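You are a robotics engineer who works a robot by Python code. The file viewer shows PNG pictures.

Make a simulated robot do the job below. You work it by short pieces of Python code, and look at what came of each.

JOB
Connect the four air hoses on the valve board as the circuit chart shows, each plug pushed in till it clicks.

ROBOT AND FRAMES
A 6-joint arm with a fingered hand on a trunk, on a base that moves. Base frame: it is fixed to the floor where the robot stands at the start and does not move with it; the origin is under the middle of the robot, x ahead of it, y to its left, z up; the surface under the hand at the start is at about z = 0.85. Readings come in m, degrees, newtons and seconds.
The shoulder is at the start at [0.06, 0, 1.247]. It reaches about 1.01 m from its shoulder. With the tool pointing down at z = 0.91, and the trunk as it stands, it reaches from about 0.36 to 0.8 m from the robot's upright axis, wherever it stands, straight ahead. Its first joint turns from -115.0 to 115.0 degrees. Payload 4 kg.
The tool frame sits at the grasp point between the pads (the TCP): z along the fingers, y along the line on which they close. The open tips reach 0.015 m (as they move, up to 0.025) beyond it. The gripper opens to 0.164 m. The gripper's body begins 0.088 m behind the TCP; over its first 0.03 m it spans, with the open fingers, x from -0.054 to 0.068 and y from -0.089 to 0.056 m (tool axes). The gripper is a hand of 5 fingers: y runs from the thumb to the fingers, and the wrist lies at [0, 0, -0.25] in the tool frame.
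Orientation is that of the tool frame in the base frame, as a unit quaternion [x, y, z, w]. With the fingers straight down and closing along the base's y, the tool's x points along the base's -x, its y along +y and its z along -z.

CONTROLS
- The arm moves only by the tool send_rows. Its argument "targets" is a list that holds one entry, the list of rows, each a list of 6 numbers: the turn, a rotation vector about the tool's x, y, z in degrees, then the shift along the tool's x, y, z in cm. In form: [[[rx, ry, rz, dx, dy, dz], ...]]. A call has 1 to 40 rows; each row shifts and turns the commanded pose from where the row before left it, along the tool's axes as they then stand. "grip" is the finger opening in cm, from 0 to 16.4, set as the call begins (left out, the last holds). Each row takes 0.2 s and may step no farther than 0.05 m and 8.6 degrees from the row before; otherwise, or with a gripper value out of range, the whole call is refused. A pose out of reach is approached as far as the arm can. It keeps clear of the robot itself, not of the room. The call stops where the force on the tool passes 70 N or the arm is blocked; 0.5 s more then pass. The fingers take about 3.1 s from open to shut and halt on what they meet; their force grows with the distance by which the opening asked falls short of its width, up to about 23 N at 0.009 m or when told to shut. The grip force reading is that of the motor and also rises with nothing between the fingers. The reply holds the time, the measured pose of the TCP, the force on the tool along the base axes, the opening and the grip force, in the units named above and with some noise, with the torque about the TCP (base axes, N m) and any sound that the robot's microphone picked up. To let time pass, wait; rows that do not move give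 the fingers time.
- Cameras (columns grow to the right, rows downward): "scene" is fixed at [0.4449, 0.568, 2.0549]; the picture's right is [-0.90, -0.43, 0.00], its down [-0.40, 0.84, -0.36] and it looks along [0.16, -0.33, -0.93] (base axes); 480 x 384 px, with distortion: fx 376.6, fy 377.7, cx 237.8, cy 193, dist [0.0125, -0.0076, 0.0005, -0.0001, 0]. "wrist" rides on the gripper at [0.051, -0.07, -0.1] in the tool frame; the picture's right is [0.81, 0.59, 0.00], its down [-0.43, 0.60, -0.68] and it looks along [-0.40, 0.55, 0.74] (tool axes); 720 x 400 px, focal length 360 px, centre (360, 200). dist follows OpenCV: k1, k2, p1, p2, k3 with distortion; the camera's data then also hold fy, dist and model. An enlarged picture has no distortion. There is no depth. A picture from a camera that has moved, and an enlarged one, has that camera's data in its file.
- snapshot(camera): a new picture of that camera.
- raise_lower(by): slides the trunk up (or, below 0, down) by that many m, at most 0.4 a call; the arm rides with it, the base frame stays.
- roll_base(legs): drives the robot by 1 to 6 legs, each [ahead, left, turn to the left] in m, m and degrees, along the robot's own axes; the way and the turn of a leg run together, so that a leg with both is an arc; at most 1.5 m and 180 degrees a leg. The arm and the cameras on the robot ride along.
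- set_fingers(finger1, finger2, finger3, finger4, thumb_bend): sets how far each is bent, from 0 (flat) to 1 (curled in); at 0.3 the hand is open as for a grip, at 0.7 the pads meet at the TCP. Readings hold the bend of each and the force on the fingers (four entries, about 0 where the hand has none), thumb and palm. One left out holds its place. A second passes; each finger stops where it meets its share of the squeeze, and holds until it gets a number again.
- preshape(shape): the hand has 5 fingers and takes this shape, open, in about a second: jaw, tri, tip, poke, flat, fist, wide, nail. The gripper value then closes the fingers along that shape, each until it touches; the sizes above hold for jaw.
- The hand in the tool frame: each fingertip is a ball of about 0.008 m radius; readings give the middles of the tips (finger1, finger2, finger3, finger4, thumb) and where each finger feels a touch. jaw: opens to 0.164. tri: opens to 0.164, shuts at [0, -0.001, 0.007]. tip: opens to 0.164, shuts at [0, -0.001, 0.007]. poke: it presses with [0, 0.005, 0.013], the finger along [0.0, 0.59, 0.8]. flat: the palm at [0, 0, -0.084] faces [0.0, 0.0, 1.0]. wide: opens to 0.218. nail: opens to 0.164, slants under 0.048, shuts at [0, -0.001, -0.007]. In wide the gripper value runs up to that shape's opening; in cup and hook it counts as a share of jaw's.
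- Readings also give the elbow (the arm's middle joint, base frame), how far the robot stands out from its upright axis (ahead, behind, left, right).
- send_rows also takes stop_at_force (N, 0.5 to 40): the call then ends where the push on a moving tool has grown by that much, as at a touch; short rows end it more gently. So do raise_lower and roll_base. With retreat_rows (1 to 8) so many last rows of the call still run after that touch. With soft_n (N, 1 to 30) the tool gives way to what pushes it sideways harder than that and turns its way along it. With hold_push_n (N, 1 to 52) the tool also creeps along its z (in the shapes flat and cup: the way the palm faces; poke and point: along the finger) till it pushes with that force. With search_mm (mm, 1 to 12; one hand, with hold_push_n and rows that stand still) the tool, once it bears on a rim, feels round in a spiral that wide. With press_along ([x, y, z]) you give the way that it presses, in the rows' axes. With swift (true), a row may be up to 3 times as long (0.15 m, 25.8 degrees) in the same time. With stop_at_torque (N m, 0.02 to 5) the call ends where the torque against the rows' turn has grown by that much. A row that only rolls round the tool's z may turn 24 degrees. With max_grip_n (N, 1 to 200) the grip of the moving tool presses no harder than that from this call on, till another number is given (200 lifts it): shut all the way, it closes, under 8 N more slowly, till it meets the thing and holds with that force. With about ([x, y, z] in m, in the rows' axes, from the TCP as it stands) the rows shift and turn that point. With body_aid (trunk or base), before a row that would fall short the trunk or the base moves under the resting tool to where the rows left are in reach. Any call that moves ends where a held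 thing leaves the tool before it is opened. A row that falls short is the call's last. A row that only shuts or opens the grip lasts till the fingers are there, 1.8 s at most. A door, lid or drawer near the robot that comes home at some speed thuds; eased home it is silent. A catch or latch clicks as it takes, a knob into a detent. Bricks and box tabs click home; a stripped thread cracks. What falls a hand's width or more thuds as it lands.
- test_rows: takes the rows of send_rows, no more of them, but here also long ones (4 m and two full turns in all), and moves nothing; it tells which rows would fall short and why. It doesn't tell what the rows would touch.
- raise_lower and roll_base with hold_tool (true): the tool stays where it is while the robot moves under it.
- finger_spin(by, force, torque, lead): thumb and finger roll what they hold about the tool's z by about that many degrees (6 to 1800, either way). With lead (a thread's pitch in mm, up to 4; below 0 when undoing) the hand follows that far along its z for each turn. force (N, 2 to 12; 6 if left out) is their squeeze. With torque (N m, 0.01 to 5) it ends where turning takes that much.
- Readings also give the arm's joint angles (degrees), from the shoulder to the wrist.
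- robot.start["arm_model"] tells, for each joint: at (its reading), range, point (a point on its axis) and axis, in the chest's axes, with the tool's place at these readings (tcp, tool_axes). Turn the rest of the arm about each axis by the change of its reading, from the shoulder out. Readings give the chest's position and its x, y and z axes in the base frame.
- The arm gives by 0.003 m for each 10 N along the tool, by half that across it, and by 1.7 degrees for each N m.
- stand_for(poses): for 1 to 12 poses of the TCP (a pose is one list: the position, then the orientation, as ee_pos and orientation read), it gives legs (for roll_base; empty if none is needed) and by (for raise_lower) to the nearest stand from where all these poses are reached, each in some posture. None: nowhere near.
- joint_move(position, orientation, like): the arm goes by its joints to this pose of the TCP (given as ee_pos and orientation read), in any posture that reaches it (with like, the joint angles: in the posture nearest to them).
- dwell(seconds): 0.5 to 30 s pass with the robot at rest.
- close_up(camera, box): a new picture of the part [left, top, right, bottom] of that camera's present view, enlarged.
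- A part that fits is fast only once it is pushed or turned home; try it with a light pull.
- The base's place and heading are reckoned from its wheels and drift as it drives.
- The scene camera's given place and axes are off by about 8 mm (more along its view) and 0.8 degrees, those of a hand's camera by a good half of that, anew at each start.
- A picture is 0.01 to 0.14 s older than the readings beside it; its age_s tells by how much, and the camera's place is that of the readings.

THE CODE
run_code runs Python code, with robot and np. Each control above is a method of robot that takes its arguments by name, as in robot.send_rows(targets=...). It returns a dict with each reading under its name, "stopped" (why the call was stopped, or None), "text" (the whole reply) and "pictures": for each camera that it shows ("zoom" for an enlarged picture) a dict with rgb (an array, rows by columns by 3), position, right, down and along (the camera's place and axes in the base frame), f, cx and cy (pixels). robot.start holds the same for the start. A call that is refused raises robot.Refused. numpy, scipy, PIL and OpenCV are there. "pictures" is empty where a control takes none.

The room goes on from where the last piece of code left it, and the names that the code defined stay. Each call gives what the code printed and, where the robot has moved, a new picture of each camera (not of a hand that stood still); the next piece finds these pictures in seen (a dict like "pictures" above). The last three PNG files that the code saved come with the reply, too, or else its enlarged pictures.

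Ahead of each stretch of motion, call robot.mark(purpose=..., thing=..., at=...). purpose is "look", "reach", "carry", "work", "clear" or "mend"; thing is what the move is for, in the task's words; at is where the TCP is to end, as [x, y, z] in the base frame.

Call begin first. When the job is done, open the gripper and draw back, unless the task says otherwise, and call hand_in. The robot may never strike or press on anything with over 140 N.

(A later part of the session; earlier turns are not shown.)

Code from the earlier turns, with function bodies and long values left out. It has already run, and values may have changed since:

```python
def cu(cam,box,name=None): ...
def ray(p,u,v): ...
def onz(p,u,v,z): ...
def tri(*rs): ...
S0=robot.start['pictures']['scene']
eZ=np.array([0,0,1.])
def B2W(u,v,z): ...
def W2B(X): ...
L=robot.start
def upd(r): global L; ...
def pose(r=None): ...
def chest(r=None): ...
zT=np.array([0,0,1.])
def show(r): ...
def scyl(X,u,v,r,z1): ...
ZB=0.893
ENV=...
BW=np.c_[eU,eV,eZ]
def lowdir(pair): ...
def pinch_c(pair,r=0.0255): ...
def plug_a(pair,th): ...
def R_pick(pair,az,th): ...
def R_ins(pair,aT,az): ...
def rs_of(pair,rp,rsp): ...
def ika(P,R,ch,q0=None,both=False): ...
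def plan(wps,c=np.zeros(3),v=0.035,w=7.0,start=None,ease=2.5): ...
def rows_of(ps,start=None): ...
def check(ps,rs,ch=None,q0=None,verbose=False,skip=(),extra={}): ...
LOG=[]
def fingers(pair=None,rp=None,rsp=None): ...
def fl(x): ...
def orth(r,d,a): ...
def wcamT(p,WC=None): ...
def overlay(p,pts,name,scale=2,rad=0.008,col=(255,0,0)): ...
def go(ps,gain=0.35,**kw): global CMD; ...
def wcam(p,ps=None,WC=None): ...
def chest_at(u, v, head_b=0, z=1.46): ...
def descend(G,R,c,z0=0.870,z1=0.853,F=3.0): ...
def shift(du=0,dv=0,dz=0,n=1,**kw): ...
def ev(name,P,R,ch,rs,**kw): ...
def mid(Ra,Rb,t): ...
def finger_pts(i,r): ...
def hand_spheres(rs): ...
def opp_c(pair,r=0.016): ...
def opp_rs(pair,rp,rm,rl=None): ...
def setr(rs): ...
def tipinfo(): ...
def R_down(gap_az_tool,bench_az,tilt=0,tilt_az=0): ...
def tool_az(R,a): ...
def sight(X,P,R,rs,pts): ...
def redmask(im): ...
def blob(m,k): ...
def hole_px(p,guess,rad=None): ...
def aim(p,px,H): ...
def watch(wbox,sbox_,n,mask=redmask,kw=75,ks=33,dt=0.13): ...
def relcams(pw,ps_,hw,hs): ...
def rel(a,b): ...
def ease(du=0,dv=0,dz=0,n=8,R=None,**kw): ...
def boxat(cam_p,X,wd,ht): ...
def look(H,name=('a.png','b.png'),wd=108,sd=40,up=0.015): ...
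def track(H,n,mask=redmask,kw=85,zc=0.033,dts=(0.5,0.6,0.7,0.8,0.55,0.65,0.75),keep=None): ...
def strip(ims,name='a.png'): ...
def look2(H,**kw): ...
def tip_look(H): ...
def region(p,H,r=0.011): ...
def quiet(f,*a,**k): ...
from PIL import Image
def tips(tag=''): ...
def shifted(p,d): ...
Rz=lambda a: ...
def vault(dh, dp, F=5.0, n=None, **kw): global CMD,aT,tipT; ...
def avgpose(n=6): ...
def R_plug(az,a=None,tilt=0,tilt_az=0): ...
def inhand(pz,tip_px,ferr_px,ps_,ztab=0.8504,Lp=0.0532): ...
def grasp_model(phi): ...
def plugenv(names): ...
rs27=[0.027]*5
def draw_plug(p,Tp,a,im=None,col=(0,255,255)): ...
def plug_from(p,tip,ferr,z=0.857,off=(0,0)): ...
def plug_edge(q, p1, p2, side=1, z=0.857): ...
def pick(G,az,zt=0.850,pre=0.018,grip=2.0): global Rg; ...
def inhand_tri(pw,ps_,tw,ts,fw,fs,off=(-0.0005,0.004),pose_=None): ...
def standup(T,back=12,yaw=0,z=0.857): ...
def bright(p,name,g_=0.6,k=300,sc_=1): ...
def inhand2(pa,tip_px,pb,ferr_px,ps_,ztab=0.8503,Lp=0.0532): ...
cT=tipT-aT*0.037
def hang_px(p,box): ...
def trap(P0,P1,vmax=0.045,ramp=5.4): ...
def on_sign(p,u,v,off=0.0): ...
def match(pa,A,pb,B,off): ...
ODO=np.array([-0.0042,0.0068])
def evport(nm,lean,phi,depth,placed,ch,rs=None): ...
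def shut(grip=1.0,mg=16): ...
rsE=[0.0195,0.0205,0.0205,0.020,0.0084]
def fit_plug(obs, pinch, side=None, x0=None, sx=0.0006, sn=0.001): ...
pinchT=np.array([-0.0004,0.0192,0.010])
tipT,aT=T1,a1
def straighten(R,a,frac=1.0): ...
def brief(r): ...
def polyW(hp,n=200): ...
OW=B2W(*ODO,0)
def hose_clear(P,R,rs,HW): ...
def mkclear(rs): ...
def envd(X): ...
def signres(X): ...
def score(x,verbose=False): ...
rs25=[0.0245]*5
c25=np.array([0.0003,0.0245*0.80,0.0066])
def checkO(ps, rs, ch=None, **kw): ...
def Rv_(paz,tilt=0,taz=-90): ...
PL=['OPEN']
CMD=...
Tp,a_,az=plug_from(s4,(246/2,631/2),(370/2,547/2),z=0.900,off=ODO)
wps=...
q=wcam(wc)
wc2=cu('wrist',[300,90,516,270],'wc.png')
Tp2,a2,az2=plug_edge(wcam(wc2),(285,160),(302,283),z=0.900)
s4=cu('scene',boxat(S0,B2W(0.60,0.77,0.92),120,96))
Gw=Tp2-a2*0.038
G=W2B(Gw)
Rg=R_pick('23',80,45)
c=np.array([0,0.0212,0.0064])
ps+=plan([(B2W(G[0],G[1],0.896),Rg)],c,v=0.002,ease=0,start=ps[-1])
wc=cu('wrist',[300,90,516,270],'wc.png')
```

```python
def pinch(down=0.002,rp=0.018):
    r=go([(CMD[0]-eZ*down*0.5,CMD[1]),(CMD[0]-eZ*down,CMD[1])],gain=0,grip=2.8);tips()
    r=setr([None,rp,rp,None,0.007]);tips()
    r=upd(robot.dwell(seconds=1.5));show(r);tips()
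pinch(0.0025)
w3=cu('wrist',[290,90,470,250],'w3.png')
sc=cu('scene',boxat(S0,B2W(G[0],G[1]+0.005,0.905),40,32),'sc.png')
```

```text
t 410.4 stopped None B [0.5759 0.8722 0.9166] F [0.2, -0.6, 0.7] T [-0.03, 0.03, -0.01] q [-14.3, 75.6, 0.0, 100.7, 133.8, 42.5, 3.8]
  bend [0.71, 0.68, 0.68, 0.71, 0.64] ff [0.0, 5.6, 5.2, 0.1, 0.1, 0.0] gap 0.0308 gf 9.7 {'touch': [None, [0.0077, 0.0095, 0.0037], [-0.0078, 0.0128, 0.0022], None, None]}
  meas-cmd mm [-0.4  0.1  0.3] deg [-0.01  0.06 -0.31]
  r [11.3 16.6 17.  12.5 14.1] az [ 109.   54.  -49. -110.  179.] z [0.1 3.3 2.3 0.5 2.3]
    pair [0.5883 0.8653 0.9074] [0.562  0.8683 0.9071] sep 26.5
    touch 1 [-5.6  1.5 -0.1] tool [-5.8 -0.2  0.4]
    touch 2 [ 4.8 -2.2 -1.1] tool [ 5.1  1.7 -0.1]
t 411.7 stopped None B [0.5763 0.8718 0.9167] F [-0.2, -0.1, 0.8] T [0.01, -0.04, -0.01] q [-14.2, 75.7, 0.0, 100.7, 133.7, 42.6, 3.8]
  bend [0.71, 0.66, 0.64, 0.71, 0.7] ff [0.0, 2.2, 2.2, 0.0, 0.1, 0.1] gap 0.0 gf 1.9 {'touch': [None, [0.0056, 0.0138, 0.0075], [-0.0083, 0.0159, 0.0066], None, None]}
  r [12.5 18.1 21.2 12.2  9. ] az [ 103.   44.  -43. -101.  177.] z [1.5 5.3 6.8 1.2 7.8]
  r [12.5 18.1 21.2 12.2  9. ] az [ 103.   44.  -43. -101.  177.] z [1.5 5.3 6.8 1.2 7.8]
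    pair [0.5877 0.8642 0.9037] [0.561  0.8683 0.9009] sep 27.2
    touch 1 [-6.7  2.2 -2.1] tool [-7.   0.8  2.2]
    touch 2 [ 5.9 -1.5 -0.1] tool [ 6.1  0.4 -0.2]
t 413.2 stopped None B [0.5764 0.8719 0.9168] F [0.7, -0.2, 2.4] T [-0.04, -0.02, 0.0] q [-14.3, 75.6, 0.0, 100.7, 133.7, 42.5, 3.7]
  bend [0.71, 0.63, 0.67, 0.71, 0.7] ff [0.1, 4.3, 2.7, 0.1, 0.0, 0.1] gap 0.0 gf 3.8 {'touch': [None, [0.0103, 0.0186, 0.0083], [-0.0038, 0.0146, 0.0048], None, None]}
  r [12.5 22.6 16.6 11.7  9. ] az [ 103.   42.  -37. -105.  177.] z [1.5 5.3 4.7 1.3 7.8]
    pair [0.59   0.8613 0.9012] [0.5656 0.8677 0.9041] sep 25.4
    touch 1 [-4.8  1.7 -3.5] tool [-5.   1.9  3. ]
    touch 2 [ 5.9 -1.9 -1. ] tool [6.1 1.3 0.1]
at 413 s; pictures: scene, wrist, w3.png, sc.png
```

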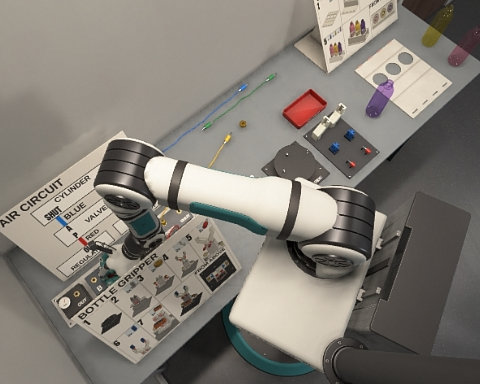

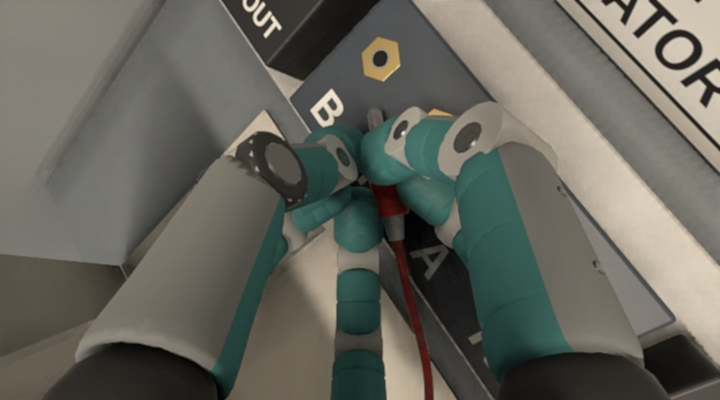

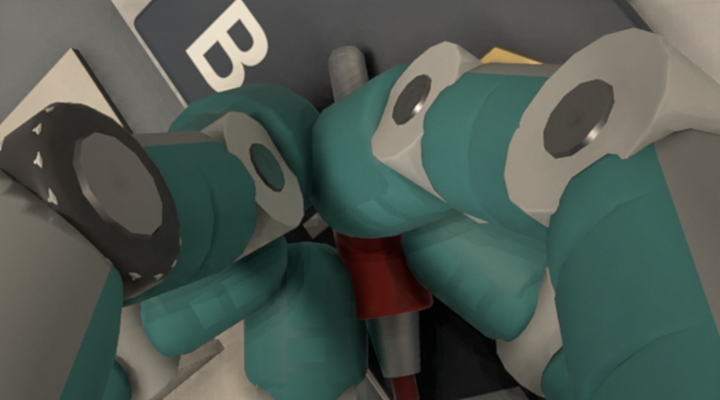

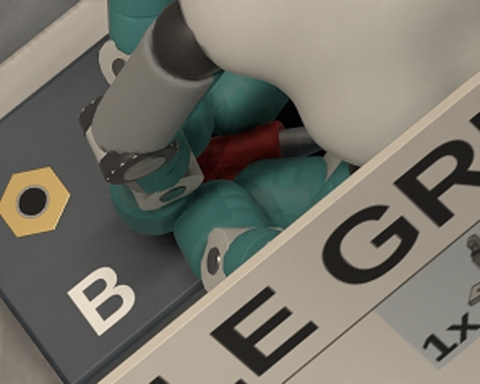

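```python
CMD=[0.5*(CMD[0]+pose()[0]),CMD[1]]
q=wcam(w3);s_=shifted(sc,ODO)
X,e=tri(ray(q,396,312),ray(s_,279,138));print('rear face',W2B(X),e,'tool',np.round(CMD[1].T@(X-CMD[0])*1000,1))
for z in (0.896,0.899,0.902):
    A=onz(q,346,53,z);B=onz(q,402,372,X[2]);d=(A-B)@BW;print(z,W2B(A),W2B(B),round(np.linalg.norm(d)*1000,1),np.degrees(np.arctan2(d[1],d[0])),'tool',np.round(CMD[1].T@(A-CMD[0])*1000,1))
print('B hole',W2B(onz(wcam(seen['wrist']),380.5,59,ZB)),W2B(tri(ray(wcam(seen['wrist']),380.5,59),ray(s_,33,202))[0]))
```

```text
rear face [0.5756 0.8569 0.9031] [0.0003, 0.0003] tool [ 2.  20.1 -1.1]
0.896 [0.592 0.898 0.896] [0.5707 0.849  0.9031] 53.8 66.5250107880295 tool [10.9 -5.5 34.5]
0.899 [0.5926 0.8968 0.899 ] [0.5707 0.849  0.9031] 52.7 65.37290551726784 tool [11.8 -6.9 31.6]
0.902 [0.5933 0.8956 0.902 ] [0.5707 0.849  0.9031] 51.7 64.18382359669657 tool [12.6 -8.2 28.8]
B hole [0.6065 0.9147 0.893 ] [0.6066 0.9133 0.8953]
at 413 s; pictures: none, as the robot has not moved
```

```python
pc=np.array([0.003,0.017,0.006]);X=CMD[0]+CMD[1]@pc
robot.mark(purpose='carry',thing='red hose, first plug to regulator OUT',at=fl(B2W(0.607,0.96,0.92)))
ps=plan([(X+B2W(0.003,0.001,0.005),CMD[1]),(X+B2W(0.018,0.006,0.006),Rz(12)@CMD[1])],pc,v=0.005,w=3,ease=1.5)
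r=go(ps,gain=0.3);tips()
if r['stopped']: CMD=list(pose())
r=setr([0.018,0.0185,0.0185,0.018,None]);tips()
r=upd(robot.dwell(seconds=2));show(r);tips()
w3=cu('wrist',[290,90,470,250],'w3.png')
sc=cu('scene',boxat(S0,CMD[0]+CMD[1]@pc,40,32),'sc.png')
```

```text
t 415.0 stopped None B [0.5911 0.8757 0.9219] F [-0.4, 0.9, -0.7] T [0.05, 0.01, 0.01] q [-10.8, 76.3, 0.0, 93.7, 111.0, 40.7, 13.5]
  bend [0.71, 0.62, 0.68, 0.71, 0.7] ff [0.1, 2.2, 2.2, 0.0, 0.1, 0.0] gap 0.0 gf 2.4 {'touch': [None, [0.0082, 0.0184, 0.0076], [-0.0039, 0.0159, 0.0042], None, None]}
  meas-cmd mm [-1.6 -1.8 -0.6] deg [-0.02  0.34 -0.06]
  r [12.5 25.1 15.5 11.7  9. ] az [ 103.   36.  -36. -105.  177.] z [1.5 5.5 3.9 1.3 7.8]
    pair [0.6059 0.8656 0.9035] [0.5821 0.8693 0.9104] sep 25.0
    touch 1 [-6.5  2.7 -0. ] tool [-6.4 -2.   2.1]
    touch 2 [ 5.3 -2.  -2.6] tool [5.2 3.4 0.3]
t 416.2 stopped None B [0.5908 0.8755 0.922 ] F [-0.9, -0.2, 0.7] T [0.0, 0.03, -0.03] q [-10.8, 76.2, 0.0, 93.8, 111.0, 40.7, 13.5]
  bend [0.65, 0.63, 0.66, 0.66, 0.7] ff [0.1, 1.3, 1.0, 0.1, 0.1, 0.0] gap 0.0025 gf 1.2 {'touch': [None, [0.0082, 0.0195, 0.012], [-0.0043, 0.0183, 0.0104], None, None]}
  r [18.3 21.7 18.8 17.6  8.3] az [ 111.   38.  -30. -110. -179.] z [6.4 7.9 4.1 5.5 6. ]
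  r [18.3 21.7 18.8 17.6  8.3] az [ 111.   38.  -30. -110. -179.] z [6.4 7.9 4.1 5.5 6. ]
    pair [0.6044 0.8695 0.9043] [0.5817 0.8666 0.9076] sep 23.1
    touch 1 [-5.4  1.  -4.6] tool [-5.3  2.5  4.1]
    touch 2 [ 4.9  3.2 -5.9] tool [5.  2.  6.3]
t 418.2 stopped None B [0.5903 0.8757 0.9232] F [-0.9, -0.4, 2.2] T [-0.02, 0.02, 0.01] q [-10.8, 76.2, 0.0, 93.8, 111.0, 40.7, 13.5]
  bend [0.65, 0.65, 0.63, 0.66, 0.7] ff [0.0, 0.5, 1.1, 0.1, 0.0, 0.1] gap 0.0025 gf 0.7 {'touch': [None, [0.005, 0.017, 0.0119], [-0.0072, 0.0219, 0.0089], None, None]}
  r [18.3 18.  23.5 17.6  8.3] az [ 111.   36.  -33. -110. -179.] z [6.4 5.9 4.1 5.5 6. ]
    pair [0.6009 0.8699 0.9087] [0.5777 0.8643 0.9064] sep 24.0
    touch 1 [-5.6  2.4 -5.9] tool [-5.5  2.4  6. ]
    touch 2 [ 5.6  2.  -5. ] tool [5.7 2.2 4.8]
at 419 s; pictures: scene, wrist, w3.png, sc.png
```

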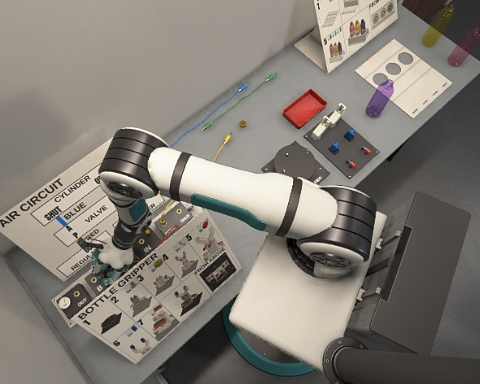

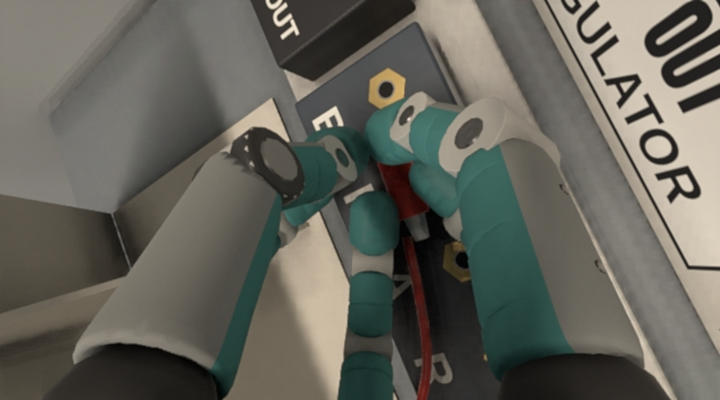

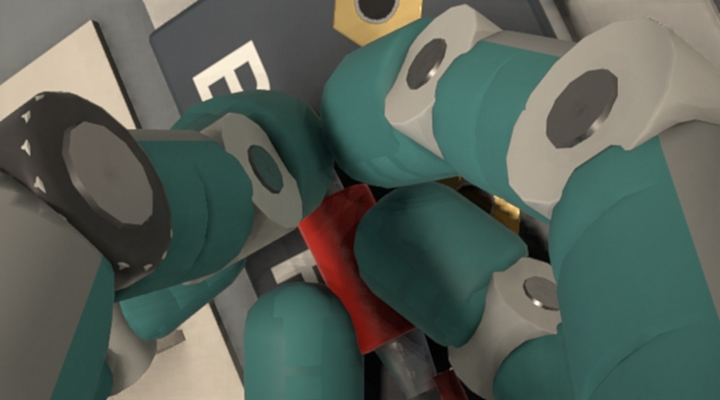

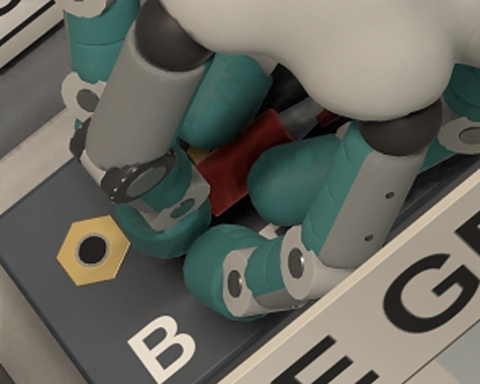

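```python
import inspect
print(c, tipT,aT,pinchT,cT)
pw=robot.snapshot(camera='wrist')['pictures']['wrist'];ps_=robot.snapshot(camera='scene')['pictures']['scene']
from PIL import Image
Image.fromarray(pw['rgb']).save('w.png');Image.fromarray(ps_['rgb']).resize((960,768)).save('s.png')
show(L);tips()
```

```text
[0.     0.0212 0.0064] [ 0.0028 -0.0107  0.0345] [ 0.0748 -0.7511  0.6559] [-0.0004  0.0192  0.01  ] [-0.0002  0.017   0.0079]
t 418.2 stopped None B [0.5903 0.8757 0.9232] F [-0.9, -0.4, 2.2] T [-0.02, 0.02, 0.01] q [-10.8, 76.2, 0.0, 93.8, 111.0, 40.7, 13.5]
  bend [0.65, 0.65, 0.63, 0.66, 0.7] ff [0.0, 0.5, 1.1, 0.1, 0.0, 0.1] gap 0.0025 gf 0.7 {'touch': [None, [0.005, 0.017, 0.0119], [-0.0072, 0.0219, 0.0089], None, None]}
  r [18.3 18.  23.5 17.6  8.3] az [ 111.   36.  -33. -110. -179.] z [6.4 5.9 4.1 5.5 6. ]
    pair [0.6009 0.8699 0.9087] [0.5777 0.8643 0.9064] sep 24.0
    touch 1 [-5.6  2.4 -5.9] tool [-5.5  2.4  6. ]
    touch 2 [ 5.6  2.  -5. ] tool [5.7 2.2 4.8]
at 420 s; pictures: w.png, s.png
```

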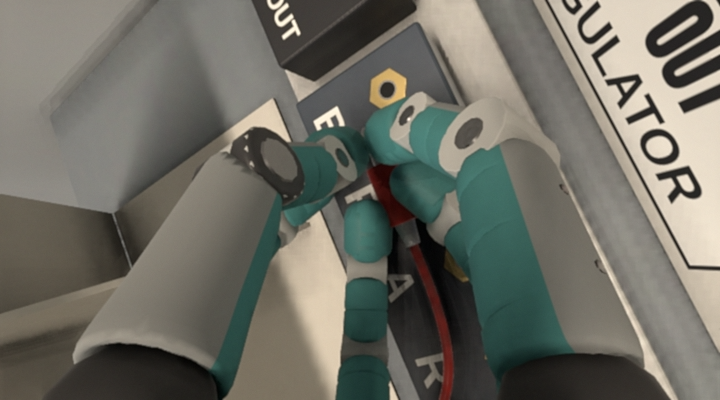

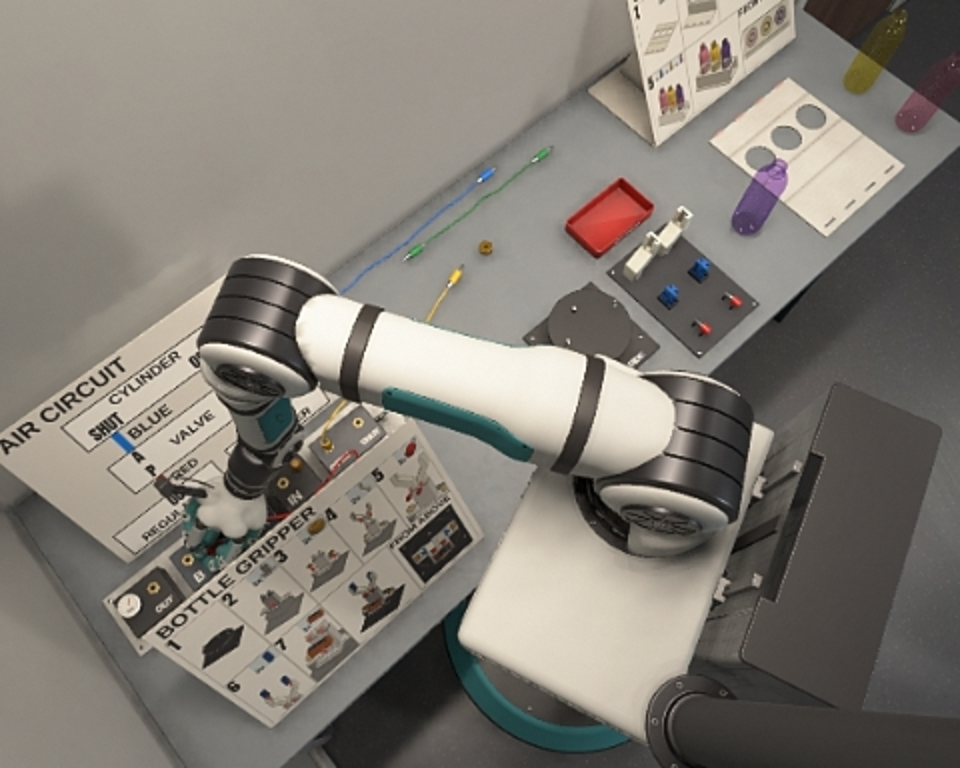

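```python
pz=cu('wrist',[320,120,464,280],'z.png');print(pz['rgb'].shape)
Image.fromarray(bright(pz['rgb']) if callable(bright) else pz['rgb']).save('z.png')
print(CMD[0]@BW, pose()[0]@BW)
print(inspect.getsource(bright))
```

```text
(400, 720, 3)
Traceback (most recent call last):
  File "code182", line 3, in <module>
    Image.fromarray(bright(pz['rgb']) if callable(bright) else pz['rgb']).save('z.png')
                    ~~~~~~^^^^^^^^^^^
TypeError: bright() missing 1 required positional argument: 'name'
at 420 s; pictures: z.png
```

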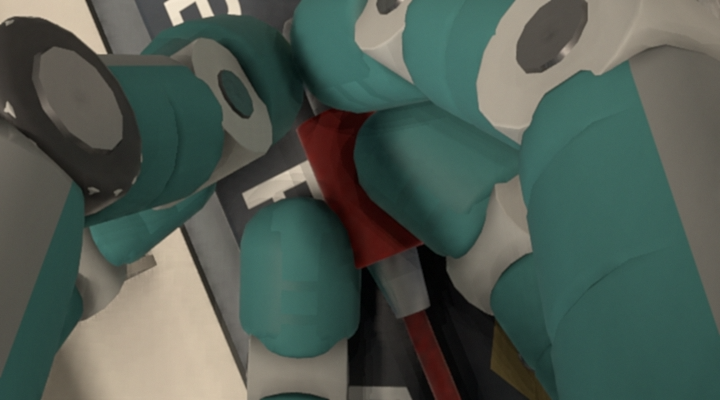

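```python
print(CMD[0]@BW, pose()[0]@BW)
q=wcam(pz,pose())
Tp,a,az=plug_edge(q,(298,130),(358,266),side=1,z=0.900)
P,R=pose();t=np.array(L['fingertips'])
for i in range(5):
    X=P+R@t[i];print(i,W2B(X),'s',round((Tp-X)@a*1000,1),'lat',round((X-Tp)@np.cross(eZ,a)*1000,1))
print('hand az',np.degrees(np.arctan2(*( (R@zT)@BW)[[1,0]])), (R@zT)@BW, (R@np.array([1,0,0]))@BW)
Image.fromarray(draw_plug(q,Tp,a)).save('z.png')
for r in LOG[-12:]:
    t=np.array(r['fingertips']);print(r['t'],np.round(np.hypot(t[:,0],t[:,1])*1000,1),r['finger forces'],r['grasp_force'],r['finger_gap'],round(r['ee_pos'][2],4),r['ft_force'])
```

```text
[0.5922 0.877  0.9223] [0.5903 0.8757 0.9232]
edge: az 90.4 tip [0.5927 0.9014 0.9   ]
0 [0.6071 0.8853 0.9231] s 16.2 lat -14.3
1 [0.6009 0.8699 0.9087] s 31.6 lat -8.0
2 [0.5777 0.8643 0.9064] s 37.0 lat 15.3
3 [0.5736 0.8833 0.9236] s 17.9 lat 19.2
4 [0.5899 0.8858 0.9248] s 15.6 lat 2.9
hand az 92.0702505196237 [-0.0255  0.7067 -0.7071] [ 0.9995  0.0313 -0.0049]
369.1 [10.7  5.9  9.3 10.4  5.3] [0.0, 0.0, 0.1, 0.0, 0.0, 0.0] 12.2 0.0 1.0557 [-0.4, -0.2, -1.0]
376.4 [9.7 4.6 9.5 9.8 5.3] [0.1, 0.1, 0.0, 0.1, 0.0, 0.0] 11.8 0.0 1.2207 [-1.0, 0.2, 0.4]
394.5 [9.7 4.6 9.5 9.8 5.3] [0.0, 0.1, 0.0, 0.0, 0.0, 0.0] 11.6 0.0 1.0412 [0.1, 0.0, -0.1]
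396.9 [9.7 4.6 9.5 9.8 5.3] [0.0, 0.0, 0.1, 0.1, 0.0, 0.0] 11.6 0.0 0.9955 [0.5, -0.5, -0.4]
397.8 [9.7 4.6 9.5 9.8 5.3] [0.0, 0.0, 0.0, 0.0, 0.0, 0.1] 12.0 0.0 0.9792 [0.5, -0.3, 0.0]
398.9 [23.9 24.8 27.4 25.8 23.8] [0.0, 0.0, 0.1, 0.0, 0.0, 0.0] 0.2 0.034 0.9771 [-0.3, -0.7, 0.1]
406.2 [23.9 24.8 25.2 24.6 23.8] [0.0, 0.0, 0.1, 0.1, 0.0, 0.1] 0.0 0.0333 0.9373 [0.0, -0.4, 0.5]
409.4 [25.5 24.5 26.4 27.5 26.7] [0.1, 1.4, 0.2, 0.1, 0.0, 0.0] 0.1 0.0372 0.9187 [-0.5, 0.7, 1.9]
410.4 [11.3 16.6 17.  12.5 14.1] [0.0, 5.6, 5.2, 0.1, 0.1, 0.0] 9.7 0.0308 0.9166 [0.2, -0.6, 0.7]
411.7 [12.5 18.1 21.2 12.2  9. ] [0.0, 2.2, 2.2, 0.0, 0.1, 0.1] 1.9 0.0 0.9167 [-0.2, -0.1, 0.8]
415.0 [12.5 25.1 15.5 11.7  9. ] [0.1, 2.2, 2.2, 0.0, 0.1, 0.0] 2.4 0.0 0.9219 [-0.4, 0.9, -0.7]
416.2 [18.3 21.7 18.8 17.6  8.3] [0.1, 1.3, 1.0, 0.1, 0.1, 0.0] 1.2 0.0025 0.922 [-0.9, -0.2, 0.7]
at 420 s; pictures: z.png
```

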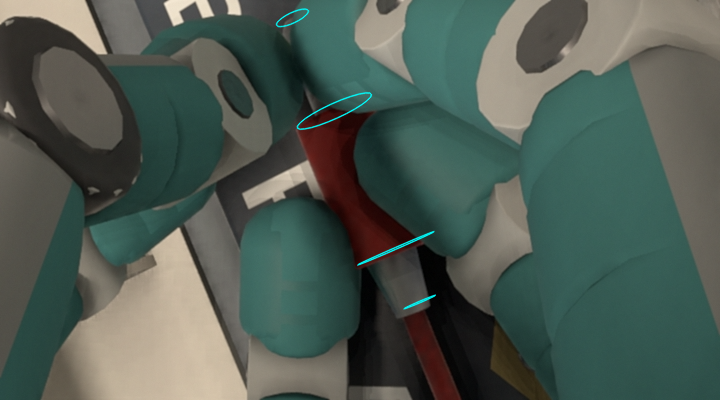

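```python
for i,r in enumerate(LOG):
    t=np.array(r['fingertips'])
    ff=r['finger forces']
    if ff[1]>0.6 or ff[2]>0.6:
        print(i,r['t'],np.round(np.hypot(t[:,0],t[:,1])*1000,1),'az',np.round(np.degrees(np.arctan2(t[1:3,0],t[1:3,1]))),'sep',round(np.linalg.norm(t[1]-t[2])*1000,1),ff[:5],'gf',r['grasp_force'],'gap',r['finger_gap'],'z',round(r['ee_pos'][2],4),'Fz',r['ft_force'][2])
```

```text
0.4 19.8] az [ 36. -37.] sep 48.6 [0.0, 0.0, 0.8, 0.1, 0.1] gf 0.3 gap 0.0325 z 0.8629 Fz 1.2
30 70.1 [26.5 27.6 18.7 30.4  5. ] az [ 36. -40.] sep 52.3 [0.0, 0.0, 8.5, 0.0, 3.5] gf 5.8 gap 0.0285 z 0.8652 Fz 3.9
69 211.8 [27.6 26.2 26.  26.6 26.8] az [ 36. -35.] sep 30.1 [0.0, 0.9, 0.9, 0.0, 0.0] gf 0.1 gap 0.0379 z 0.8787 Fz 1.5
70 212.4 [27.6 26.7 26.  26.6 26.8] az [ 38. -35.] sep 31.2 [0.0, 1.9, 1.9, 0.1, 0.1] gf 0.1 gap 0.0379 z 0.8788 Fz 4.1
71 218.3 [ 8.7 15.1 14.8  7.7 11.9] az [ 53. -52.] sep 23.7 [10.6, 10.6, 11.1, 0.0, 0.1] gf 15.9 gap 0.0261 z 0.8769 Fz -0.2
72 230.6 [ 7.7 14.1 14.1  7.  11.8] az [ 57. -58.] sep 23.7 [0.0, 10.6, 10.5, 0.1, 0.0] gf 16.5 gap 0.0264 z 0.8961 Fz 0.6
73 233.1 [ 7.7 14.1 14.1  7.  11.8] az [ 57. -58.] sep 23.7 [0.0, 11.0, 11.2, 0.0, 0.0] gf 16.2 gap 0.0264 z 0.8877 Fz 0.3
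74 236.7 [ 7.3 14.  14.4  6.6 11.8] az [ 56. -56.] sep 23.5 [0.0, 13.0, 13.4, 0.0, 0.0] gf 16.8 gap 0.0264 z 0.8886 Fz 3.3
75 240.1 [ 5.8 14.8 14.7  6.6 11.8] az [ 56. -56.] sep 24.5 [0.1, 13.3, 13.4, 0.0, 0.0] gf 15.2 gap 0.0252 z 0.8899 Fz 4.0
78 247.3 [27.1 26.2 26.4 26.8 26.7] az [ 37. -37.] sep 31.4 [0.0, 0.7, 0.8, 0.0, 0.0] gf 0.1 gap 0.0384 z 0.878 Fz 2.1
79 247.8 [27.1 26.2 25.7 26.8 26.7] az [ 37. -35.] sep 30.5 [0.0, 1.4, 1.5, 0.1, 0.0] gf 0.0 gap 0.0385 z 0.8777 Fz 1.9
80 250.3 [ 9.4 16.7 16.7  9.4 12.8] az [ 54. -53.] sep 26.8 [0.0, 5.8, 5.6, 0.0, 0.0] gf 0.0 gap 0.0209 z 0.877 Fz -0.1
81 254.4 [18.5 18.3 19.3 17.1 17.8] az [ 40. -39.] sep 23.9 [0.0, 9.3, 9.0, 0.0, 0.0] gf 0.1 gap 0.0198 z 0.8911 Fz -0.5
82 256.0 [18.5 18.3 19.3 17.1 17.8] az [ 40. -39.] sep 23.9 [0.0, 11.5, 11.4, 0.0, 0.0] gf 0.0 gap 0.0198 z 0.8865 Fz 0.8
83 257.3 [18.5 20.7 18.4 17.1 17.8] az [ 37. -39.] sep 24.1 [0.0, 13.3, 12.8, 0.0, 0.1] gf 0.0 gap 0.0199 z 0.8878 Fz 5.8
84 258.4 [18.5 17.4 18.4 17.1 17.8] az [ 41. -39.] sep 23.0 [0.1, 14.5, 14.2, 0.0, 0.0] gf 0.1 gap 0.0197 z 0.888 Fz 0.6
85 259.6 [12.3 15.8 16.1 14.2 13.2] az [ 45. -48.] sep 23.2 [0.1, 5.4, 4.6, 0.1, 0.0] gf 0.0 gap 0.0093 z 0.8998 Fz 0.0
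86 267.2 [12.5 14.3 13.2 13.5 13.2] az [ 54. -47.] sep 21.2 [0.0, 27.2, 27.0, 0.0, 0.0] gf 0.0 gap 0.0099 z 1.2341 Fz 0.5
87 275.0 [19.1 20.2 18.1 18.2 19.2] az [ 35. -29.] sep 20.4 [0.1, 22.9, 23.7, 0.1, 0.1] gf 0.1 gap 0.0225 z 1.2343 Fz -1.3
90 288.1 [27.5 27.  26.7 26.4 27. ] az [ 37. -37.] sep 32.6 [0.1, 1.2, 1.1, 0.0, 0.1] gf 0.0 gap 0.0376 z 0.8786 Fz 2.5
91 288.8 [27.5 27.  26.9 26.4 27. ] az [ 36. -37.] sep 32.0 [0.1, 1.8, 2.3, 0.0, 0.0] gf 0.0 gap 0.0378 z 0.8793 Fz 4.4
92 291.5 [ 8.1 14.6 15.6  8.2 10.2] az [ 53. -57.] sep 24.6 [0.0, 9.3, 9.0, 0.0, 0.1] gf 6.7 gap 0.0125 z 0.8766 Fz -0.7
93 296.3 [21.5 21.  22.2 22.1 22.3] az [ 32. -34.] sep 23.4 [0.1, 12.9, 13.7, 0.1, 0.0] gf 0.0 gap 0.0292 z 0.8765 Fz 6.4
94 302.6 [19.5 23.5 23.1 20.2 19.9] az [ 33. -34.] sep 25.6 [0.1, 1.7, 1.5, 0.0, 0.0] gf 0.1 gap 0.0232 z 0.8802 Fz 0.6
95 303.6 [19.5 23.2 23.1 20.2  8.4] az [ 33. -34.] sep 25.7 [0.1, 1.8, 1.8, 0.0, 0.0] gf 2.0 gap 0.0041 z 0.8802 Fz 0.1
96 308.4 [19.5 17.1 17.6 20.2  8.4] az [ 42. -45.] sep 24.0 [0.0, 5.1, 5.1, 0.0, 0.0] gf 5.3 gap 0.0041 z 0.8802 Fz 0.7
97 316.8 [19.5 20.7 20.6 20.2  8.4] az [ 34. -37.] sep 24.2 [0.1, 4.4, 4.4, 0.0, 0.0] gf 4.7 gap 0.0042 z 0.9428 Fz -0.6
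98 318.0 [19.5 20.7 20.6 20.2  8.4] az [ 34. -37.] sep 24.2 [0.0, 4.5, 4.4, 0.0, 0.1] gf 4.6 gap 0.0042 z 0.9296 Fz 0.1
99 320.3 [19.5 20.7 20.6 20.2  8.4] az [ 34. -37.] sep 24.2 [0.0, 4.7, 4.4, 0.1, 0.0] gf 5.0 gap 0.0042 z 0.9219 Fz 0.2
100 322.0 [19.5 21.  20.6 20.2  8.4] az [ 34. -37.] sep 24.1 [0.0, 4.7, 4.5, 0.0, 0.0] gf 4.4 gap 0.0042 z 0.9189 Fz 1.0
101 323.5 [19.5 21.1 20.6 20.2  8.4] az [ 29. -37.] sep 22.9 [0.0, 4.7, 4.7, 0.0, 0.1] gf 4.7 gap 0.0042 z 0.913 Fz 3.0
102 325.5 [19.5 19.5 15.7 20.2  8.4] az [ 36. -35.] sep 20.9 [0.0, 3.9, 3.4, 0.0, 0.0] gf 3.9 gap 0.0042 z 0.9265 Fz -0.6
103 328.3 [19.5 21.3 19.3 20.2  8.4] az [ 39. -39.] sep 25.7 [0.0, 1.1, 0.7, 0.1, 0.0] gf 1.2 gap 0.0042 z 0.916 Fz -0.7
105 331.4 [16.9 14.9 17.9 15.2 14.8] az [ 35. -37.] sep 19.3 [0.1, 0.8, 0.2, 0.5, 0.0] gf 0.1 gap 0.014 z 0.9251 Fz 0.3
106 333.3 [ 9.  12.  14.3 11.4  8.8] az [ 47. -34.] sep 17.2 [23.2, 23.1, 22.8, 22.2, 26.6] gf 23.0 gap 0.0065 z 0.9199 Fz 8.8
107 333.9 [ 9.  12.  14.3 11.4  8.8] az [ 47. -34.] sep 17.2 [23.2, 23.6, 22.8, 22.5, 26.5] gf 23.4 gap 0.0065 z 0.9194 Fz 11.0
108 334.6 [ 9.  11.5 14.3 11.4  8.8] az [ 37. -34.] sep 15.2 [22.0, 24.5, 22.7, 22.6, 26.5] gf 23.0 gap 0.0065 z 0.9182 Fz 8.5
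109 335.7 [ 9.  11.5 14.3 11.4  8.8] az [ 37. -34.] sep 15.2 [20.5, 23.1, 20.8, 21.3, 25.1] gf 22.9 gap 0.0064 z 0.9185 Fz -3.6
110 336.6 [ 9.  11.5 14.3 12.8  8.8] az [ 37. -34.] sep 15.2 [20.2, 23.8, 22.2, 22.1, 25.0] gf 23.0 gap 0.0061 z 0.9244 Fz 0.6
111 338.1 [ 9.  12.1 14.3 12.   8.8] az [ 38. -34.] sep 15.7 [20.2, 25.7, 24.2, 24.6, 27.0] gf 23.0 gap 0.0063 z 0.9187 Fz 9.1
112 339.0 [ 9.  12.1 14.3 12.   8.8] az [ 38. -34.] sep 15.7 [19.5, 25.8, 24.9, 24.9, 26.8] gf 22.9 gap 0.0063 z 0.9165 Fz 11.5
113 339.8 [ 9.  11.5 14.3 12.   8.8] az [ 38. -34.] sep 15.3 [22.3, 26.0, 25.6, 25.0, 28.3] gf 23.1 gap 0.0064 z 0.9161 Fz 18.8
114 340.4 [ 9.  11.6 14.3 12.   8.8] az [ 40. -34.] sep 15.7 [24.6, 24.4, 26.0, 24.5, 28.9] gf 22.9 gap 0.0063 z 0.9159 Fz 26.3
115 341.1 [ 9.  11.6 14.3 12.   8.8] az [ 40. -34.] sep 15.7 [25.1, 24.6, 27.2, 25.1, 28.7] gf 22.4 gap 0.0064 z 0.9157 Fz 30.6
116 342.2 [ 9.  11.6 14.3 11.8  8.8] az [ 40. -34.] sep 15.7 [23.7, 22.1, 22.1, 22.2, 25.9] gf 22.7 gap 0.0062 z 0.9169 Fz -0.2
117 342.6 [ 9.  11.6 14.3 11.8  8.8] az [ 40. -34.] sep 15.7 [24.0, 21.6, 21.4, 22.3, 26.3] gf 23.3 gap 0.0062 z 0.917 Fz -0.5
118 343.0 [ 9.  11.6 14.3 11.8  8.8] az [ 40. -34.] sep 15.7 [23.6, 21.4, 20.7, 21.2, 25.1] gf 22.8 gap 0.0061 z 0.9167 Fz -3.1
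119 343.4 [ 9.  11.6 14.3 11.8  8.8] az [ 40. -34.] sep 15.7 [23.4, 21.5, 20.7, 20.7, 24.8] gf 22.8 gap 0.0061 z 0.918 Fz -4.2
120 344.2 [ 9.  11.6 14.3 11.8  8.8] az [ 40. -34.] sep 15.7 [23.1, 21.8, 21.8, 21.1, 24.7] gf 22.8 gap 0.0061 z 0.9241 Fz 0.0
121 345.3 [ 9.  11.6 14.3 11.8  8.8] az [ 40. -34.] sep 15.7 [23.1, 21.8, 22.3, 21.5, 25.2] gf 23.1 gap 0.0061 z 0.9381 Fz -0.3
122 347.1 [ 9.  11.6 14.3 11.7  8.8] az [ 40. -34.] sep 15.7 [22.9, 21.8, 22.9, 22.2, 25.6] gf 22.6 gap 0.0062 z 0.9259 Fz 3.5
123 348.0 [ 9.  11.6 14.3 11.7  8.8] az [ 40. -34.] sep 15.7 [23.3, 22.5, 23.3, 22.3, 26.0] gf 23.1 gap 0.0064 z 0.9233 Fz 3.7
124 348.6 [ 9.  11.6 14.3 11.7  8.8] az [ 40. -34.] sep 15.7 [23.5, 22.7, 23.9, 22.6, 26.5] gf 22.9 gap 0.0065 z 0.922 Fz 8.8
125 349.3 [ 9.  11.6 14.3 11.7  8.8] az [ 40. -34.] sep 15.7 [23.4, 22.9, 24.9, 22.7, 26.5] gf 23.3 gap 0.0065 z 0.9193 Fz 8.6
126 349.8 [ 9.  11.6 14.3 11.7  8.8] az [ 40. -34.] sep 15.7 [23.7, 23.0, 24.7, 22.6, 26.6] gf 23.1 gap 0.0065 z 0.9171 Fz 8.6
127 350.5 [ 9.  11.6 14.3 11.7  8.8] az [ 40. -34.] sep 15.7 [24.1, 23.4, 25.1, 23.2, 27.2] gf 23.1 gap 0.0067 z 0.9162 Fz 13.0
128 351.1 [ 9.  11.6 14.3 11.7  8.8] az [ 40. -34.] sep 15.7 [25.2, 24.2, 26.4, 24.2, 28.6] gf 23.1 gap 0.0067 z 0.9159 Fz 20.9
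129 351.6 [ 9.  11.5 14.3 12.2  8.8] az [ 43. -34.] sep 16.3 [26.4, 25.2, 27.8, 25.3, 30.4] gf 22.8 gap 0.0067 z 0.9145 Fz 30.2
130 352.6 [ 9.  12.3 14.3 12.2  8.8] az [ 42. -34.] sep 16.4 [24.2, 22.8, 23.9, 22.7, 27.5] gf 22.8 gap 0.007 z 0.9164 Fz -6.7
131 353.3 [ 9.  12.3 14.3 12.2  8.8] az [ 42. -34.] sep 16.4 [23.7, 22.1, 23.4, 22.5, 27.2] gf 22.9 gap 0.007 z 0.9169 Fz -9.4
145 409.4 [25.5 24.5 26.4 27.5 26.7] az [ 37. -37.] sep 30.7 [0.1, 1.4, 0.2, 0.1, 0.0] gf 0.1 gap 0.0372 z 0.9187 Fz 1.9
146 410.4 [11.3 16.6 17.  12.5 14.1] az [ 54. -49.] sep 26.5 [0.0, 5.6, 5.2, 0.1, 0.1] gf 9.7 gap 0.0308 z 0.9166 Fz 0.7
147 411.7 [12.5 18.1 21.2 12.2  9. ] az [ 44. -43.] sep 27.2 [0.0, 2.2, 2.2, 0.0, 0.1] gf 1.9 gap 0.0 z 0.9167 Fz 0.8
148 415.0 [12.5 25.1 15.5 11.7  9. ] az [ 36. -36.] sep 25.0 [0.1, 2.2, 2.2, 0.0, 0.1] gf 2.4 gap 0.0 z 0.9219 Fz -0.7
149 416.2 [18.3 21.7 18.8 17.6  8.3] az [ 38. -30.] sep 23.1 [0.1, 1.3, 1.0, 0.1, 0.1] gf 1.2 gap 0.0025 z 0.922 Fz 0.7
at 420 s; pictures: none, as the robot has not moved
```

```python
robot.mark(purpose='mend',thing='red hose plug',at=[float(x) for x in B2W(0.590,0.874,0.919)])
Rg=R_pick('23',91.0,45)
G=np.array([0.5912,0.8640])
print(W2B(CMD[0]+CMD[1]@c))
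wp=plan([(B2W(G[0],G[1],0.9035),Rg)],c,v=0.001,ease=0)
print(len(wp))
wp2=plan([(B2W(G[0],G[1],0.8955),Rg)],c,v=0.0015,ease=0,start=wp[-1])
r=go(wp+wp2,grip=3.7,stop_at_force=3.0,max_grip_n=16);tips()
pz=cu('wrist',[290,110,470,290],'z.png')
```

```text
[0.5925 0.8665 0.9028]
3
t 421.4 stopped stopped in row 7: the force on the tool changed by as much as was asked; the commanded pose now lies on the row's line, as far along as the tool got B [0.592  0.8745 0.9237] F [1.3, -1.5, 4.0] T [-0.04, 0.05, 0.06] q [-10.9, 75.9, 0.0, 94.5, 113.0, 40.7, 12.4]
  bend [0.61, 0.59, 0.58, 0.61, 0.6] ff [0.0, 0.0, 4.0, 0.1, 0.0, 0.1] gap 0.041 gf 0.1 {'touch': [None, None, [-0.0198, 0.0346, 0.0112], None, None]}
  meas-cmd mm [1.  0.1 0.7] deg [ 0.02  0.06 -0.2 ]
  r [26.8 29.2 33.7 27.6 26.7] az [ 106.   36.  -36. -107. -180.] z [6.2 6.8 6.6 6.9 6.4]
    pair [0.6092 0.8628 0.9021] [0.5723 0.8597 0.8998] sep 37.2
    touch 2 [ 0.1 -2.  -8.5] tool [0.1 7.4 4.6]
at 421 s; pictures: scene, wrist, z.png
```

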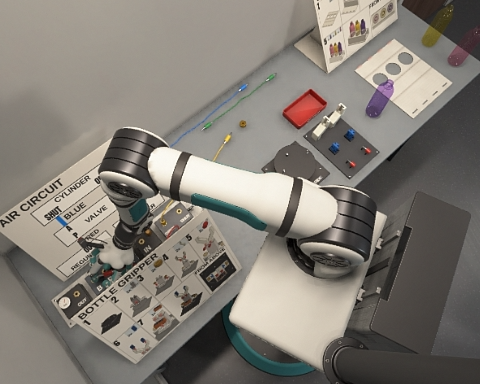

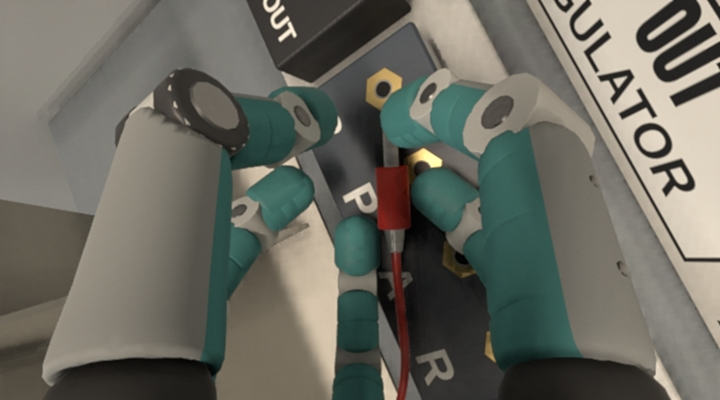

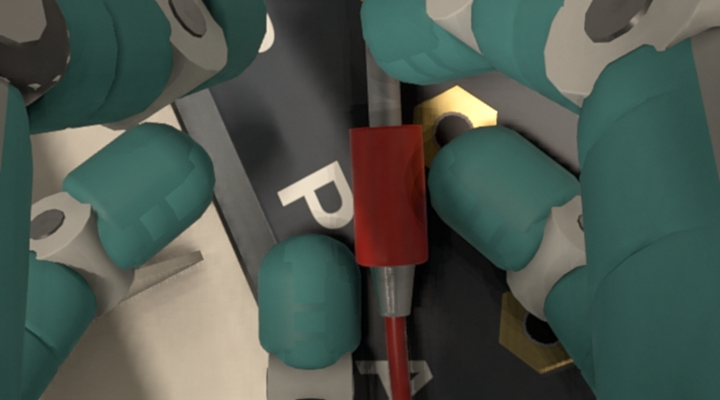

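```python
q=wcam(pz,pose())
for z in (0.8985,0.900):
    Tp,a,az=plug_edge(q,(350,129),(357,262),side=1,z=z)
    Tp2,a2,az2=plug_edge(q,(422,125),(428,260),side=-1,z=z)
Image.fromarray(draw_plug(q,Tp,a)).save('z.png')
print('P hole',W2B(onz(q,455,132,ZB)),'A hole',W2B(onz(q,541,332,ZB)))
pw=robot.snapshot(camera='wrist')['pictures']['wrist'];Image.fromarray(pw['rgb']).resize((1440,800)).save('w.png')
```

```text
edge: az 67.1 tip [0.6048 0.8965 0.8985]
edge: az 66.8 tip [0.6049 0.8964 0.8985]
edge: az 67.1 tip [0.6054 0.8962 0.9   ]
edge: az 66.8 tip [0.6053 0.8962 0.9   ]
P hole [0.6081 0.8732 0.893 ] A hole [0.6065 0.8323 0.893 ]
at 421 s; pictures: z.png, w.png
```

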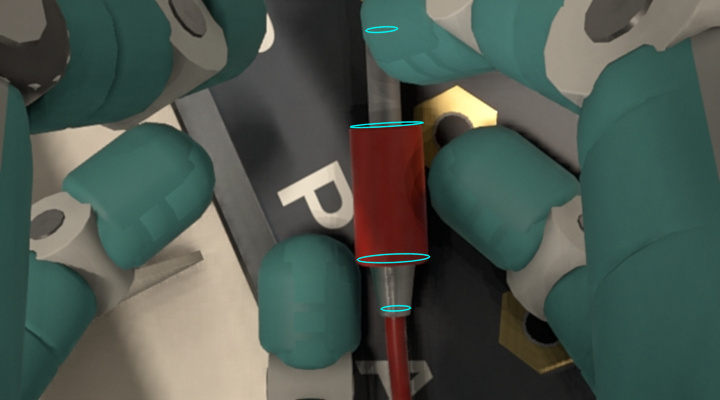

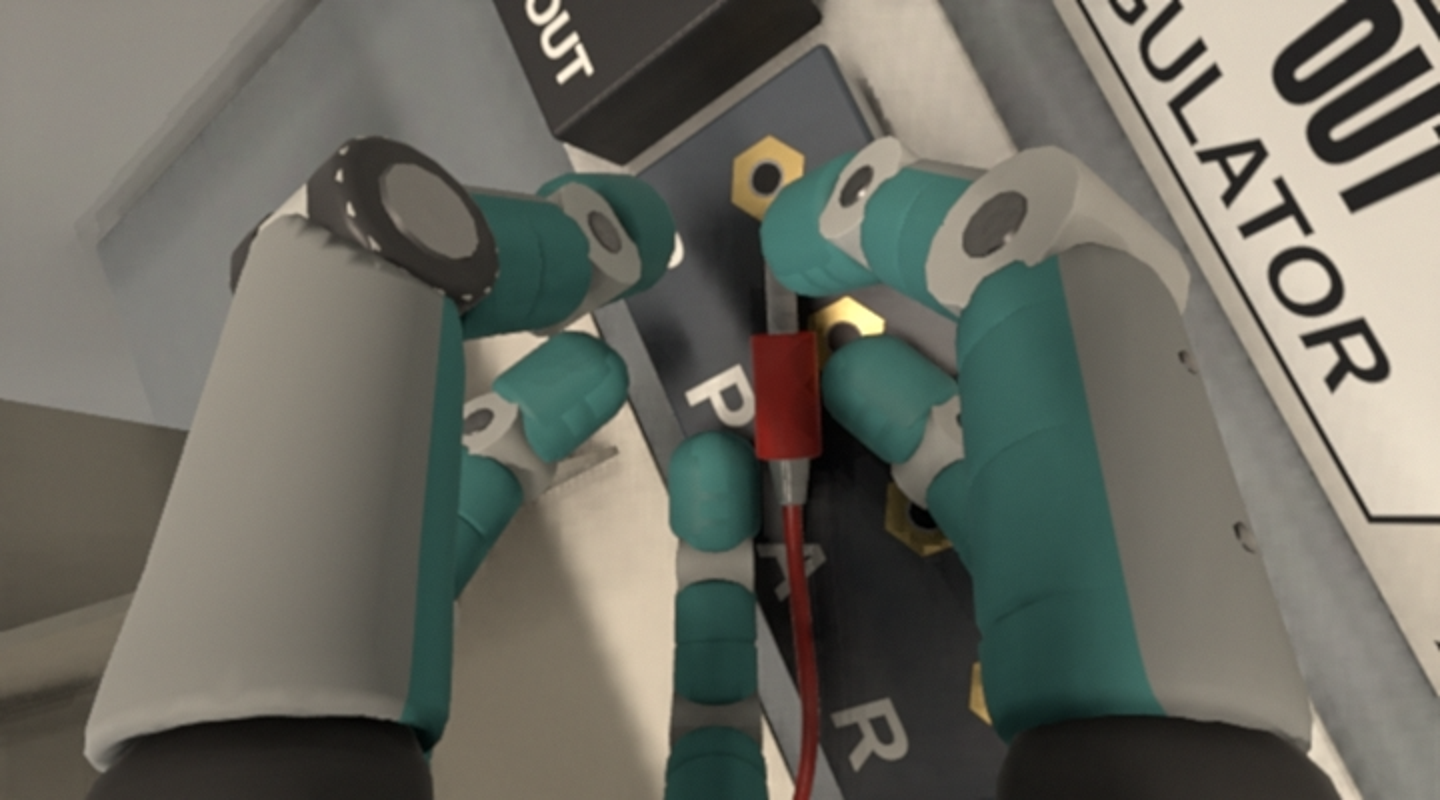

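```python
Tp,a,az=plug_edge(q,(350,129),(357,262),side=1,z=0.8985)
print(rs25,rs27,rsE,c25)
Gp=Tp-a*0.039;print(W2B(Gp))
for az_ in (67,70,73,76,80,85):
    Rg=R_pick('23',az_,45);P=B2W(*(Gp@BW)[:2],0.901)-Rg@c
    ch=chest();ev(az_,P-OW,Rg,(ch[0]-OW,ch[1]),rs27)
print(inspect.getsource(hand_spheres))
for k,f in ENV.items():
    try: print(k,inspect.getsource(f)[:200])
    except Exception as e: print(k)
```

```text
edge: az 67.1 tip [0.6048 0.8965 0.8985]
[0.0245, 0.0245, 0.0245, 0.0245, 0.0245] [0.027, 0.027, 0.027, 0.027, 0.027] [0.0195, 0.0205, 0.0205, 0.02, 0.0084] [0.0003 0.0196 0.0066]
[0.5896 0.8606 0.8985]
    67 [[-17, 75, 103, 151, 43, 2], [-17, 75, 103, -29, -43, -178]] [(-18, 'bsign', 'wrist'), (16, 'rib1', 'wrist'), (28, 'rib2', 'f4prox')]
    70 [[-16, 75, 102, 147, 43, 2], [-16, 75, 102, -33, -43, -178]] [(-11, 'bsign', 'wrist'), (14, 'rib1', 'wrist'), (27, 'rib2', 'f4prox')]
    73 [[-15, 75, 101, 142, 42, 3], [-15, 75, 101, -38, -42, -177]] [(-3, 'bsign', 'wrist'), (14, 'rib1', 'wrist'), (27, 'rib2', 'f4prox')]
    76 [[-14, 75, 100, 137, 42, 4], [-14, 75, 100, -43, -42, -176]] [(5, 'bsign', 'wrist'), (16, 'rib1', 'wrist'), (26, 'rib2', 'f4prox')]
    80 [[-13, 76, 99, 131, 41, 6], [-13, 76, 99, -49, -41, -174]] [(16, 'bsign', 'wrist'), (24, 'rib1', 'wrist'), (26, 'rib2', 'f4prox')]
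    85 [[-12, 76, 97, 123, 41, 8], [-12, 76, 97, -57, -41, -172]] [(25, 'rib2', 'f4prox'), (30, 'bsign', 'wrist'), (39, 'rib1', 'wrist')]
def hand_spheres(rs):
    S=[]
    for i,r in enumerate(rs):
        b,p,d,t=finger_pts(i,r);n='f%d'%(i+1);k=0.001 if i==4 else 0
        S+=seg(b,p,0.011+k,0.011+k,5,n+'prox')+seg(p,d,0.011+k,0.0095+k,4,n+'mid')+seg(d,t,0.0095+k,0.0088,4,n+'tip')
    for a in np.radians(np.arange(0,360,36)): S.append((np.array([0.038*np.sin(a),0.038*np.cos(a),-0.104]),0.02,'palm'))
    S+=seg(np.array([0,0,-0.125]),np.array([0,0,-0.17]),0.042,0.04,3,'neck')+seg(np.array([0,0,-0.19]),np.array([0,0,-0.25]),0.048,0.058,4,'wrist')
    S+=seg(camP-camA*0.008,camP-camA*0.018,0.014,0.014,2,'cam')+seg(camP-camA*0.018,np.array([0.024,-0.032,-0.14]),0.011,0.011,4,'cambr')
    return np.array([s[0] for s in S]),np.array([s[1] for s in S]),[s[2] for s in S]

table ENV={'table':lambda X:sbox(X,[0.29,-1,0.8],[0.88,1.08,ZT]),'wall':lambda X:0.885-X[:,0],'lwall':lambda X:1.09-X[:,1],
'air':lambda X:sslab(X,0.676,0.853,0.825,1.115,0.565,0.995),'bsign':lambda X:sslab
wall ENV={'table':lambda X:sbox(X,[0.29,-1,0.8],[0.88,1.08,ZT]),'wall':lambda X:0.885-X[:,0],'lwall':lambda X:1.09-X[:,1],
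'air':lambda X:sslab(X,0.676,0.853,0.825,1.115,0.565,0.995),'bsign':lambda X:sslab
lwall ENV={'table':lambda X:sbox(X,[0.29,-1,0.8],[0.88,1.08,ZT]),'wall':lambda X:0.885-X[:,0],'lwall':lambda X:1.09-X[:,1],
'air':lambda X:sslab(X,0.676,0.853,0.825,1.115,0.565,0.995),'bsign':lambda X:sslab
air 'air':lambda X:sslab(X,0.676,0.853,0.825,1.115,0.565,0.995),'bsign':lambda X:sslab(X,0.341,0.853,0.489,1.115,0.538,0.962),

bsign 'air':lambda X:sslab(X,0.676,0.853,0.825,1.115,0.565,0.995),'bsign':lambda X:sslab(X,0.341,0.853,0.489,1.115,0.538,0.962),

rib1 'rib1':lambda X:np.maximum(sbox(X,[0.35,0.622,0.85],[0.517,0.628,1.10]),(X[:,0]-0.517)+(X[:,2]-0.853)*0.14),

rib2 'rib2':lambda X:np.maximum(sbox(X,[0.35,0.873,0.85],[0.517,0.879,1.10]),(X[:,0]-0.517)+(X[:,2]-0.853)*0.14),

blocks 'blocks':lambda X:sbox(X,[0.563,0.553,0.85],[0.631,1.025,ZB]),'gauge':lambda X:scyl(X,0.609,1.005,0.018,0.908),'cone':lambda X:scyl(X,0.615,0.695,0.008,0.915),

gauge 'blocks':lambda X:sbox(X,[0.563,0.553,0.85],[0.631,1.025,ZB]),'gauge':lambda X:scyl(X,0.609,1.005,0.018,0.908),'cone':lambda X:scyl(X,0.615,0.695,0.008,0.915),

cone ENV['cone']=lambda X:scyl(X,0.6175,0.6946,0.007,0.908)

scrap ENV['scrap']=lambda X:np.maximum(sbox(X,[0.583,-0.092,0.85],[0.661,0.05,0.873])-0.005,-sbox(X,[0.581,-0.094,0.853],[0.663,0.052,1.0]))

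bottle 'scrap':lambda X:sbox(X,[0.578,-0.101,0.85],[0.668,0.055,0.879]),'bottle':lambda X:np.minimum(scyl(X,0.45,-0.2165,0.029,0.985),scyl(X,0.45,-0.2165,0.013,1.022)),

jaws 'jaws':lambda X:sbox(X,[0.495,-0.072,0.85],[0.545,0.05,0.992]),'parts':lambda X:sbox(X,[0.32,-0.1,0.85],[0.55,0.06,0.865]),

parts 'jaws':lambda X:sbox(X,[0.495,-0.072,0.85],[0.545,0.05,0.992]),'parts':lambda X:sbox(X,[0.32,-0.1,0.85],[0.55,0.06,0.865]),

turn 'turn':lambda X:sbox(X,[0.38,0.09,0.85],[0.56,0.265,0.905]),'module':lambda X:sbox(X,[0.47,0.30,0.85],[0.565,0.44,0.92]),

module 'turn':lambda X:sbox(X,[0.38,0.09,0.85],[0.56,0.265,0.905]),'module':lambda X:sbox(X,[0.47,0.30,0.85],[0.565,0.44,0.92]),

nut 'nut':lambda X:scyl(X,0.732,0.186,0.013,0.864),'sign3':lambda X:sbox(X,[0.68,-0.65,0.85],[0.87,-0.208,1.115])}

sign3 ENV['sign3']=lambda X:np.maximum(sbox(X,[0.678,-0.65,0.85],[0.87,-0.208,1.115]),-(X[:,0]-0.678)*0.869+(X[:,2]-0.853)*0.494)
at 421 s; pictures: none, as the robot has not moved
```

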